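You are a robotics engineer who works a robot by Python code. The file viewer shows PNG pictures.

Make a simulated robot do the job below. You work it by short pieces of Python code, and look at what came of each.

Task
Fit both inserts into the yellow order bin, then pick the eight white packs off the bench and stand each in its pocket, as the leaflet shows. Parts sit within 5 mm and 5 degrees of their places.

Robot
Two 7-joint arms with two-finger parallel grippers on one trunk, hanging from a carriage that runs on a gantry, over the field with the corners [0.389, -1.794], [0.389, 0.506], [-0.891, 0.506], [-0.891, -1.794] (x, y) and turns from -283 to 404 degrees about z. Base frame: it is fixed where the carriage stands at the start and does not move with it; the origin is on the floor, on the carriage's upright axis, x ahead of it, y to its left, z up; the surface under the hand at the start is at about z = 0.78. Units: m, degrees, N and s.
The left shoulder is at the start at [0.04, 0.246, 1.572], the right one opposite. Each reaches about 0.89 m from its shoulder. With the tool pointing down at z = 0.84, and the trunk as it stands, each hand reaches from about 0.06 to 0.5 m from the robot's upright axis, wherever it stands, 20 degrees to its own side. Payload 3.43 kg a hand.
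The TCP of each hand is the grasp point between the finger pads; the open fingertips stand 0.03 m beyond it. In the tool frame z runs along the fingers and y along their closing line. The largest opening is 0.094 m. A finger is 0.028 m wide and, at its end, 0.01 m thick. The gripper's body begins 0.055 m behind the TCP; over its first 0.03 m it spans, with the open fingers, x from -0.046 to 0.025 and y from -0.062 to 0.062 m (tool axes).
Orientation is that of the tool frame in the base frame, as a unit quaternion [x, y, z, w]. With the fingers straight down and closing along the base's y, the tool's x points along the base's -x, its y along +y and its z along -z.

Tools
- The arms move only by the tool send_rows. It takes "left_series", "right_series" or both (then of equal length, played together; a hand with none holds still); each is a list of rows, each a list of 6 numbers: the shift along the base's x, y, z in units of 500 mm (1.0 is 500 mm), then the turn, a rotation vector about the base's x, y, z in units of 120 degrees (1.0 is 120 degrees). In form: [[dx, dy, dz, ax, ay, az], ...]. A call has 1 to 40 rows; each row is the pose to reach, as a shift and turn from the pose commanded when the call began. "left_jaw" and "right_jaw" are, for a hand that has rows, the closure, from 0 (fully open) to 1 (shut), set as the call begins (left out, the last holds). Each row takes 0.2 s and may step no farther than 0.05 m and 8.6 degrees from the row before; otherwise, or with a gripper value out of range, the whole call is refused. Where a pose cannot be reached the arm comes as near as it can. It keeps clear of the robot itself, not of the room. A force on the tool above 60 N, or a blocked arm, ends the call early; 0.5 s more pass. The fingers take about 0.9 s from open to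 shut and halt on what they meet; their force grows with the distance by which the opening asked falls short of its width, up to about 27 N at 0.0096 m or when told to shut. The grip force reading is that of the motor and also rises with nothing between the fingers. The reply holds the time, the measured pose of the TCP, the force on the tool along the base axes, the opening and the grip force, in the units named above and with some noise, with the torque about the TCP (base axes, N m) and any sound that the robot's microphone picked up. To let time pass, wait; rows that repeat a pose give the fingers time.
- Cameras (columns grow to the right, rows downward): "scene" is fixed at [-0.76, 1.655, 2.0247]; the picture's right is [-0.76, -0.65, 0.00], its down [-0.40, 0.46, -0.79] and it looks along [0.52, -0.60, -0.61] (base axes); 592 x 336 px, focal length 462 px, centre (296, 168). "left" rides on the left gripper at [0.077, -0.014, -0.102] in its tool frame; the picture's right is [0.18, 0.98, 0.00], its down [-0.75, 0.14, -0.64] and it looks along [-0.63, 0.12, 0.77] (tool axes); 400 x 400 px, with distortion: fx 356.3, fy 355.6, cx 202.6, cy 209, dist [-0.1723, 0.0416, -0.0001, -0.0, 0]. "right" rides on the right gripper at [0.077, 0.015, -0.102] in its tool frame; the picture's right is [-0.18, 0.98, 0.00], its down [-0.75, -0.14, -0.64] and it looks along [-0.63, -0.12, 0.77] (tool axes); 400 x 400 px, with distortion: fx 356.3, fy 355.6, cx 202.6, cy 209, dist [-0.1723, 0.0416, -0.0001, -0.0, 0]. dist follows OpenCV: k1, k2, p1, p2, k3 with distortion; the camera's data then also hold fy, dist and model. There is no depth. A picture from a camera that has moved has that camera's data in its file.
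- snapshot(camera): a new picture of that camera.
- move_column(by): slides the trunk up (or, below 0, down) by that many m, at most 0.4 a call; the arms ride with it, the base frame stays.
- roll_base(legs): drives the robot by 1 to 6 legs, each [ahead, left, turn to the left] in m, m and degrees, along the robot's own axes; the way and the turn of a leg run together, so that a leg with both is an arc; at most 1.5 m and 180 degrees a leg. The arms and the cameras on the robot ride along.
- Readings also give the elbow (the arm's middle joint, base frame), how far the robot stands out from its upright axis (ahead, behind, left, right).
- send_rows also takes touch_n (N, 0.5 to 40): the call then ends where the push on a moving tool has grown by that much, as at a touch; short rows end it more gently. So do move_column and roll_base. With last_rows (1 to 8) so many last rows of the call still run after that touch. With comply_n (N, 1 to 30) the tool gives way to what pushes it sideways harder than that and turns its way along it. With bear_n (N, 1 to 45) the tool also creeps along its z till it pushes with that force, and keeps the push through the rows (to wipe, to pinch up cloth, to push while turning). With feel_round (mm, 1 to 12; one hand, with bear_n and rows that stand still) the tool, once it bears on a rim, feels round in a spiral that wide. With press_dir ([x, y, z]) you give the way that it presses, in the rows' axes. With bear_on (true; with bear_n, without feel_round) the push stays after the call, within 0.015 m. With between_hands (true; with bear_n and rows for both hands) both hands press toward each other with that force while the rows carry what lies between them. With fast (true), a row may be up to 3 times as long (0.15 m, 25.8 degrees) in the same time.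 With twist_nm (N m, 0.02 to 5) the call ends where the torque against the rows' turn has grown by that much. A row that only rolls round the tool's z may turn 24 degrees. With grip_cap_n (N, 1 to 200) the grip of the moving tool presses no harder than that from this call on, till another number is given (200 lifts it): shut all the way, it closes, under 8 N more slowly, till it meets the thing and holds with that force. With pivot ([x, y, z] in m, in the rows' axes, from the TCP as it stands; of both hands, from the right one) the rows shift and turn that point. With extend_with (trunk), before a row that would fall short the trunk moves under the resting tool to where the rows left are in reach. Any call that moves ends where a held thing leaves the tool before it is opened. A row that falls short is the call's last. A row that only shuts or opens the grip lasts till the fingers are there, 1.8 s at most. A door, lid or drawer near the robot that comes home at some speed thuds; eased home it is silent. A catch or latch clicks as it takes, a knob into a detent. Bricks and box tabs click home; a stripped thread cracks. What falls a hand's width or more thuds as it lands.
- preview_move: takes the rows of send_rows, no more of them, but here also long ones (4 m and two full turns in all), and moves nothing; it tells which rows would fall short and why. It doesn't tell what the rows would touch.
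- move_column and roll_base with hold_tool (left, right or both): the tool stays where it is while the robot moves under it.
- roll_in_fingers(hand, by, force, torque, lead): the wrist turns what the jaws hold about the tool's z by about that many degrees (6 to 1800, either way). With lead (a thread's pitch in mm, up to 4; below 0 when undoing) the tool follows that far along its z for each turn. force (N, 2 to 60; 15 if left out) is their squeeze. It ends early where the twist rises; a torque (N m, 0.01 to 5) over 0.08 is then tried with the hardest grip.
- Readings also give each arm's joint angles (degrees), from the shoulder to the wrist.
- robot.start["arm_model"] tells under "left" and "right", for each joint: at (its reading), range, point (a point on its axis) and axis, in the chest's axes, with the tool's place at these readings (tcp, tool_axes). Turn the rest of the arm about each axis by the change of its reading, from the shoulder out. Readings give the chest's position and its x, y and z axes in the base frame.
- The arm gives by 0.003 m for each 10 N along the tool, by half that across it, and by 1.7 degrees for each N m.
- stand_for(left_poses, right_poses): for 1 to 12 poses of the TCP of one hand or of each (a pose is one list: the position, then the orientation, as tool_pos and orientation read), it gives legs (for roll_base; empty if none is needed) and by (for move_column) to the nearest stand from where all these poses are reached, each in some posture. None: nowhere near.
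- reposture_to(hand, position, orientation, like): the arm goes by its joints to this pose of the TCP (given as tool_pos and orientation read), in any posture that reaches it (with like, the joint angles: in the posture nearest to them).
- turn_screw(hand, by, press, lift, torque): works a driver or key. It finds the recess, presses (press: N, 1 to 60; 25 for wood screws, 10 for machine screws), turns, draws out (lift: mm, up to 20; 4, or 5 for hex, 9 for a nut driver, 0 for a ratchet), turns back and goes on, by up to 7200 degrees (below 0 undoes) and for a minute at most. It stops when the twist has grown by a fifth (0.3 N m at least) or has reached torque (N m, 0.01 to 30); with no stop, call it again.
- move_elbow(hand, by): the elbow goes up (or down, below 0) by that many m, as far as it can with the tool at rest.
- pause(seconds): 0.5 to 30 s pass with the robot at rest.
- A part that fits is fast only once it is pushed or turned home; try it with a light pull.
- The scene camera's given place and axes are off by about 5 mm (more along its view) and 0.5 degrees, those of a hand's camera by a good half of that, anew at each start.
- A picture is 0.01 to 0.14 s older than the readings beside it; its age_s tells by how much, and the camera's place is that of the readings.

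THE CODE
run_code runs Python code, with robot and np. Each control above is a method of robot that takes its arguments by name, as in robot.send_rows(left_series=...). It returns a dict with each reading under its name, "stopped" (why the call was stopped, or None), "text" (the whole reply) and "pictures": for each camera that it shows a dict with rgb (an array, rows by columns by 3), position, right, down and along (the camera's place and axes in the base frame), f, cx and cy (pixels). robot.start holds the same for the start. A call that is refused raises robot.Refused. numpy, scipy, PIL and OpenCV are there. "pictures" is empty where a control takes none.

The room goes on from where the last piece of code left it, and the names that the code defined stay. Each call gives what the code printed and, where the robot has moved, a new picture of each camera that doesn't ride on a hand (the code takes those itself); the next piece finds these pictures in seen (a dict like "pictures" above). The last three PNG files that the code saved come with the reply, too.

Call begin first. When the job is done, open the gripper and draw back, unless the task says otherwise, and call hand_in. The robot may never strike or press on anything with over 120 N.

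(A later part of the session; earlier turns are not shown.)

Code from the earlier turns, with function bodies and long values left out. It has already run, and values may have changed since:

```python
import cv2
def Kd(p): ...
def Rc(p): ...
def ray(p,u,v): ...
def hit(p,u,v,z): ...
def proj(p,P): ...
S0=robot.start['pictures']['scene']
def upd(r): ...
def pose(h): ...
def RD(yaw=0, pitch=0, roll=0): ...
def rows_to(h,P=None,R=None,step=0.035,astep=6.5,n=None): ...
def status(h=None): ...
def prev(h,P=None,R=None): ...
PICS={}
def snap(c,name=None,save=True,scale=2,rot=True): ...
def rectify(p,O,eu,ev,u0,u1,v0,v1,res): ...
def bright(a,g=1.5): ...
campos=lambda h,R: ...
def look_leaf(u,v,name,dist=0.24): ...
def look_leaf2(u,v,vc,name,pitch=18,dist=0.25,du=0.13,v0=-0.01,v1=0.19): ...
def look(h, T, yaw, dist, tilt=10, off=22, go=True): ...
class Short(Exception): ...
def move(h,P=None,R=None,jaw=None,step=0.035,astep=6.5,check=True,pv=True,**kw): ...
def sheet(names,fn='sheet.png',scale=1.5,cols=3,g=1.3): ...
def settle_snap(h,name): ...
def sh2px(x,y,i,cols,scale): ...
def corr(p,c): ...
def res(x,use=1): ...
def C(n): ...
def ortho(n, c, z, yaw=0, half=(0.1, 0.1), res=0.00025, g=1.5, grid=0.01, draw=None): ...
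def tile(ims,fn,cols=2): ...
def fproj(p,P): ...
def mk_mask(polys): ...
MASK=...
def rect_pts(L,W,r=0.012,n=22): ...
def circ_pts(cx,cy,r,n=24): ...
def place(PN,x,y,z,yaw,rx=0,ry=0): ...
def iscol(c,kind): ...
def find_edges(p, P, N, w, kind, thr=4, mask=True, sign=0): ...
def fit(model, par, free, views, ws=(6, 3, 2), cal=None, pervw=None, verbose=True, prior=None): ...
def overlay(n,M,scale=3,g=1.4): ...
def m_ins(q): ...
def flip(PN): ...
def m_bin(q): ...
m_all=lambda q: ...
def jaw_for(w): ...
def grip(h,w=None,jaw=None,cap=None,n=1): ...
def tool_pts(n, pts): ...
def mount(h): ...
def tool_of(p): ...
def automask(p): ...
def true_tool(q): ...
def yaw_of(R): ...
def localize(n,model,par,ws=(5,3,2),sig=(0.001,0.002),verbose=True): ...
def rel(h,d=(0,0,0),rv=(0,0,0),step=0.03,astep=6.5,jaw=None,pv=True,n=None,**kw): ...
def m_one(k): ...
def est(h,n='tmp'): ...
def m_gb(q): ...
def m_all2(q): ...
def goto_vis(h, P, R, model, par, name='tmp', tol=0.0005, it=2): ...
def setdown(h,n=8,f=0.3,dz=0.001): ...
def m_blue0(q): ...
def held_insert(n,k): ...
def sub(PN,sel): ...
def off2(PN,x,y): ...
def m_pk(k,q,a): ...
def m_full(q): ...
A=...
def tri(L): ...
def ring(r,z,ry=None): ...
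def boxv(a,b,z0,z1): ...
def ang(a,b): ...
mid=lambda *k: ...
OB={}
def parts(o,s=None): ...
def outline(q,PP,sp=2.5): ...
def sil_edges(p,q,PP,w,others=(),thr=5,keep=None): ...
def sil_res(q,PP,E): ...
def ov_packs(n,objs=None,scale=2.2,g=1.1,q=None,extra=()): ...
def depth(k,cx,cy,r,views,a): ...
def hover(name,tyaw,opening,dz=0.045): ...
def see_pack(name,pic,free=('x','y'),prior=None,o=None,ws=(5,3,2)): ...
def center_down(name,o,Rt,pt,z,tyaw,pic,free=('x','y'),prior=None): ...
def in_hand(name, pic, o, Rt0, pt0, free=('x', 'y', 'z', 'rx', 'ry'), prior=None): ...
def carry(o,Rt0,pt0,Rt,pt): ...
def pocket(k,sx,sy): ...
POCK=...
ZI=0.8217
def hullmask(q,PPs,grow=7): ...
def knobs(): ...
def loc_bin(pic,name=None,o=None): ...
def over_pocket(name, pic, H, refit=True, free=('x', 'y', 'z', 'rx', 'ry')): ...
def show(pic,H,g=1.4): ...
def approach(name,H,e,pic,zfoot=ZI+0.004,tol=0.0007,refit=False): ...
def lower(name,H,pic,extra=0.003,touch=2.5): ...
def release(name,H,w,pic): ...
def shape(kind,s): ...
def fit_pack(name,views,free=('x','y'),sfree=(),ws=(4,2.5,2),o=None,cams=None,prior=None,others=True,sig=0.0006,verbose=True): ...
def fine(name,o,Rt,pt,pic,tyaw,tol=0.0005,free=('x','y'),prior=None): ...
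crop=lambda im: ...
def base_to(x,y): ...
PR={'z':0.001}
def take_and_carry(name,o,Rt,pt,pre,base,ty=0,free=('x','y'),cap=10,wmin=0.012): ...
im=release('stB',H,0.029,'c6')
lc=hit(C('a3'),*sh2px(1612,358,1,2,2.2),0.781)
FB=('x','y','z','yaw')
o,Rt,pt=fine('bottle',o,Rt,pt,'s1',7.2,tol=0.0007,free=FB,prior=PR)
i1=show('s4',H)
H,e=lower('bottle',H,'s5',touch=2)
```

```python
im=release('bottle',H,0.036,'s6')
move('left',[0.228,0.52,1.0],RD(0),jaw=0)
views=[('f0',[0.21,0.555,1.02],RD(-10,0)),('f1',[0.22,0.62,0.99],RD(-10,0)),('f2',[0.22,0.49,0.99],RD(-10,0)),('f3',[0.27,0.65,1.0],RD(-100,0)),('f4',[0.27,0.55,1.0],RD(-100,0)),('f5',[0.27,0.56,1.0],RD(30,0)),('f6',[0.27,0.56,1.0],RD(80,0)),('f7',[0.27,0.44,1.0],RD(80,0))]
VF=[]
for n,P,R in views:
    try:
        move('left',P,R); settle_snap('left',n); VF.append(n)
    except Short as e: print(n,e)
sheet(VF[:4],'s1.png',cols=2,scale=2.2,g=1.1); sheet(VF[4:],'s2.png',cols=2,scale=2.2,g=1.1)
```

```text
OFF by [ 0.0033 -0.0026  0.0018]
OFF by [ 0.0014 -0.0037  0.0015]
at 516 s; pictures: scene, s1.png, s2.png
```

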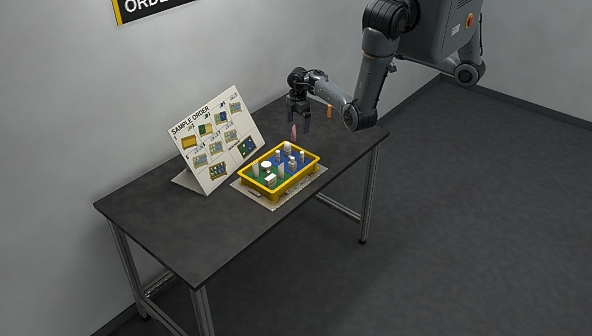

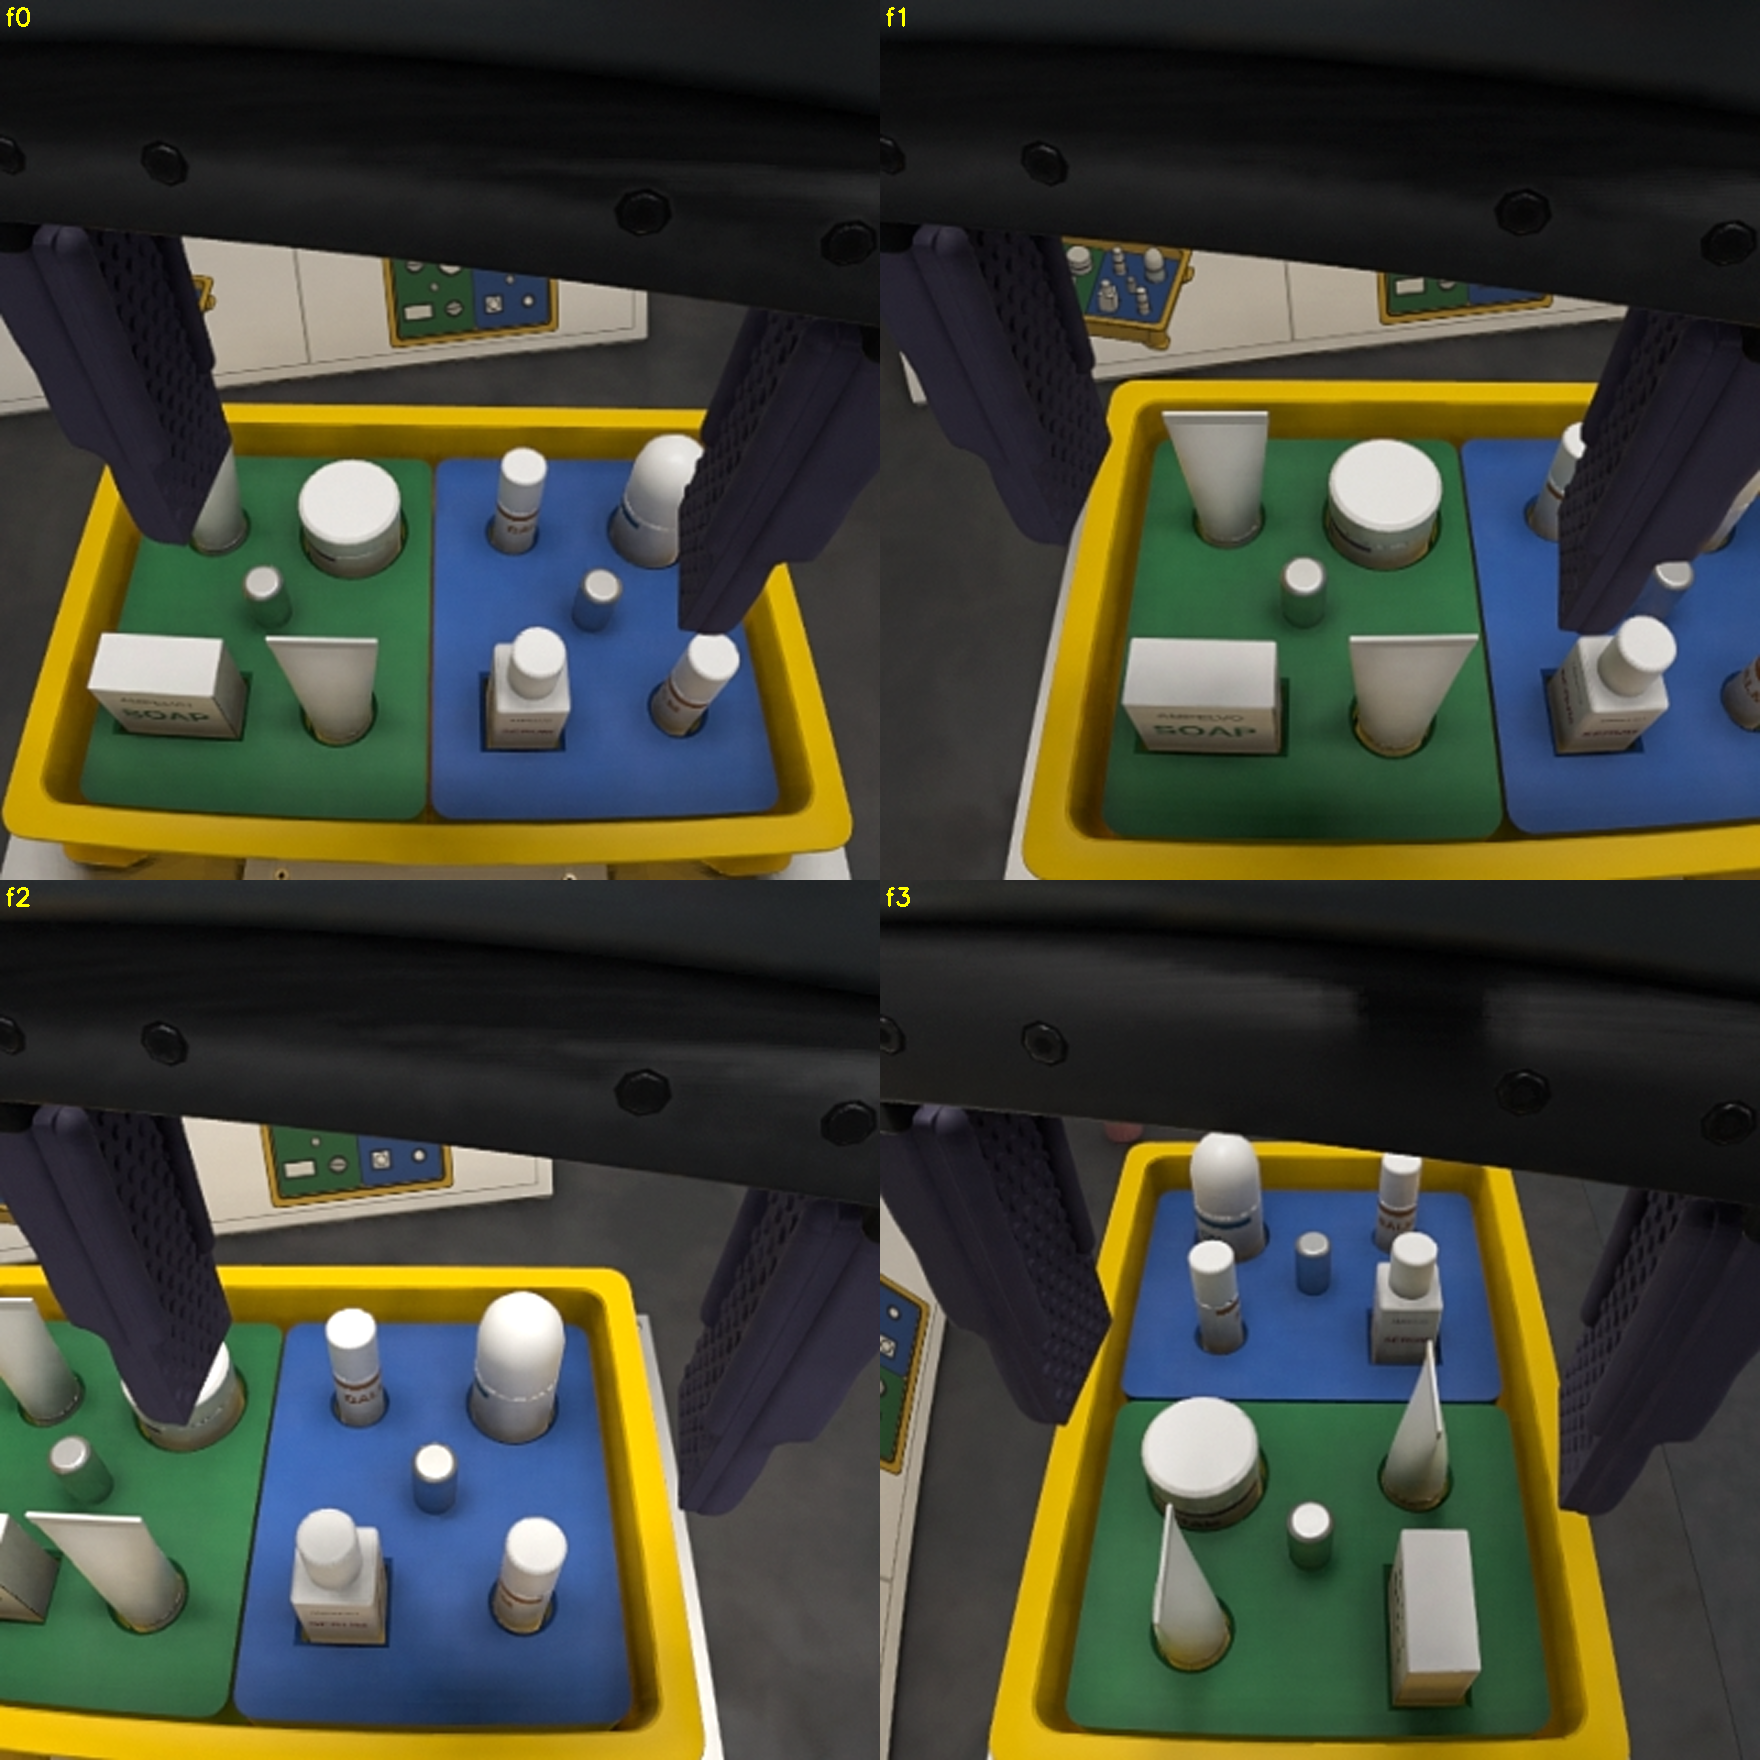

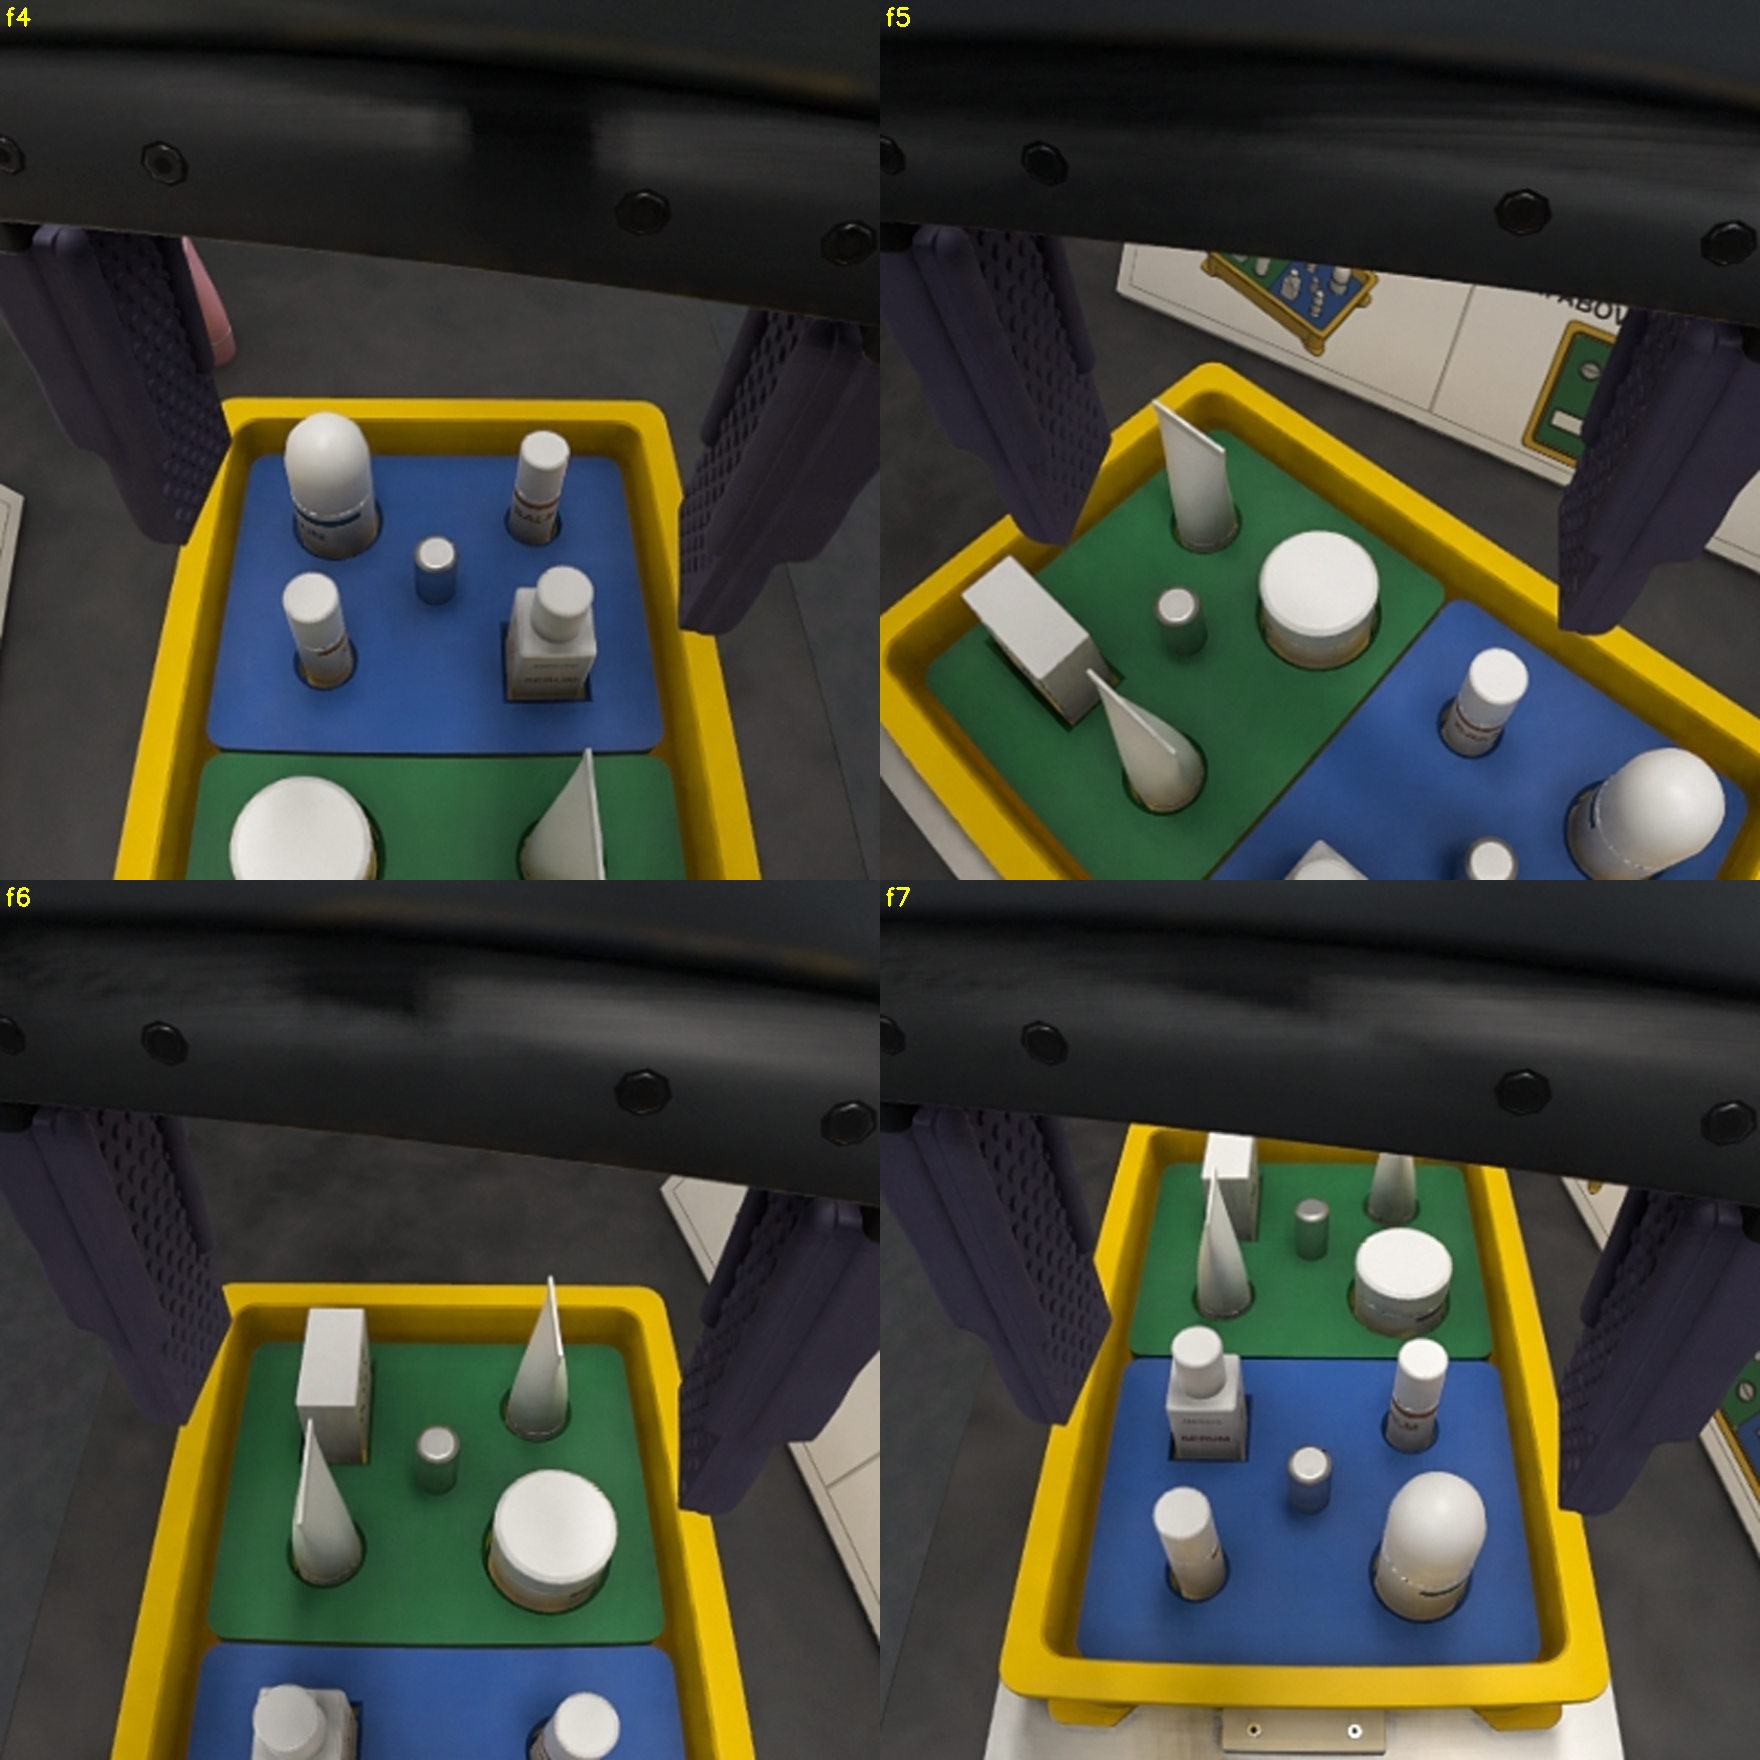

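```python
move('left',[0.24,0.52,1.02],RD(0,8))
base_to(-0.38,0.20); status()
for n in VF:
    q=C(n); PICS[n]['mask']=MASK['left']|hullmask(q,knobs()+[P for v in OB.values() for P in parts(v)],5)
AF,_,dv=fit(m_full,A,['gx','gy','gz','gyaw','Bx','By','Bz','Byaw','cx','cy','cyaw'],VF,ws=(3,2),pervw=(0.0007,0.0015))
cams=[corr(C(n),d) for n,d in zip(VF,dv)]
for n in VF: PICS[n]['mask']=MASK['left']
print('green mm',1000*(AF['gx']-AF['cx']),1000*(AF['gy']-AF['cy']-0.066),'blue mm',1000*(AF['Bx']-AF['cx']),1000*(AF['By']-AF['cy']+0.066))
_outline=outline
def outline(q,PP,sp=2.5): return [e for e in _outline(q,PP,sp) if PP[e[0]][e[1]][2]*(1-e[3])+PP[e[0]][e[2]][2]*e[3]>ZI+0.003]
for name,(k,sx,sy) in POCK.items():
    fr=['x','y','z','rx','ry']+(['yaw'] if name in('tA','tB','box','bottle') else [])
    o,_=fit_pack(name,VF,fr,cams=cams,sig=0.0002,ws=(3,2),verbose=False); OB[name]=o
    nx=AF['cx']+sx*0.041; ny=AF['cy']+(0.066 if k=='g' else -0.066)+sy*0.031
    print('%-7s off mm %.1f %.1f  foot z %.4f tilt deg %.1f yaw %.1f'%(name,1000*(o['x']-nx),1000*(o['y']-ny),o['z'],np.degrees(np.hypot(o['rx'],o['ry'])),o['yaw'] if 'yaw' in fr else np.nan))
p=snap('scene',save=False)
tile([cv2.resize(x['rgb'][70:270,150:400],None,fx=3.6,fy=3.6,interpolation=cv2.INTER_CUBIC) for x in (S0,p)],'a.png')
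```

```text
OFF by [-0.0022  0.0038 -0.0036]
left pos [0.0114 0.4578 1.0177] yaw 0.5 z [ 0.1376  0.0045 -0.9905] F [0.2, -0.6, -0.5] M [0.01, -0.01, 0.01] w 0.094 gf 0.1 q [-11.5, -0.4, 0.9, 107.6, 4.5, -88.1, -5.4]
right pos [-0.0491 -0.014   1.0643] yaw 0.4 z [ 0.2109 -0.0051 -0.9775] F [0.8, 0.8, -0.9] M [-0.01, 0.04, 0.0] w 0.094 gf 0.1 q [-23.3, 3.4, -3.4, 124.3, -17.3, -88.7, 22.0]
base [-0.3744, 0.1982, 0.5] chest [-0.3795, 0.1973, 1.5373] t 521.8
n 1576 med|r| 0.11 {'gx': 0.269, 'gy': 0.6223, 'gz': 0.8214, 'gyaw': -0.0377, 'Bx': 0.2694, 'By': 0.4894, 'Bz': 0.8219, 'Byaw': 0.0117, 'cx': 0.2685, 'cy': 0.5563, 'cyaw': -0.0061} 
green mm 0.48941761501480885 -0.04937300642088305 blue mm 0.9420382101791858 -0.905246756151834
jar     off mm 0.6 0.0  foot z 0.8057 tilt deg 0.4 yaw nan
tA      off mm 1.0 -0.3  foot z 0.8058 tilt deg 0.5 yaw 0.2
tB      off mm 0.2 -0.8  foot z 0.8046 tilt deg 0.7 yaw 0.1
box     off mm 1.1 -0.0  foot z 0.8053 tilt deg 0.2 yaw -0.4
roll    off mm 1.2 -1.0  foot z 0.8055 tilt deg 0.0 yaw nan
stA     off mm 0.6 -1.7  foot z 0.8055 tilt deg 0.2 yaw nan
stB     off mm 1.7 -0.6  foot z 0.8055 tilt deg 0.4 yaw nan
bottle  off mm 1.3 -1.4  foot z 0.8058 tilt deg 0.2 yaw -0.2
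at 522 s; pictures: scene, a.png
```

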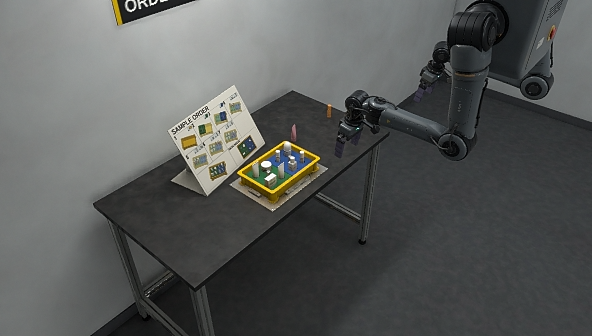

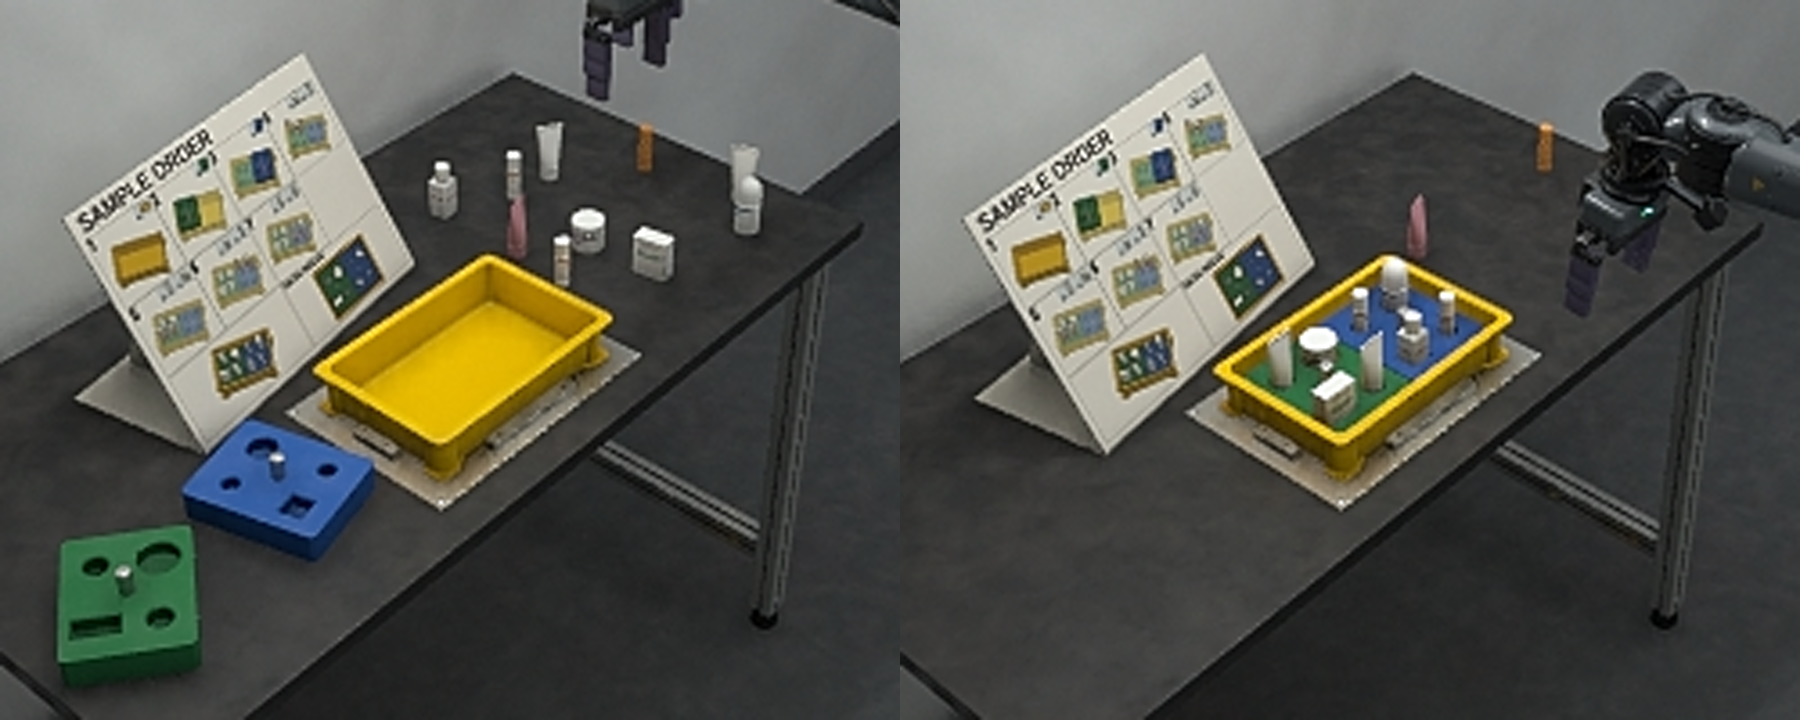

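Request:
hand_in()

```text
Handed in.
```

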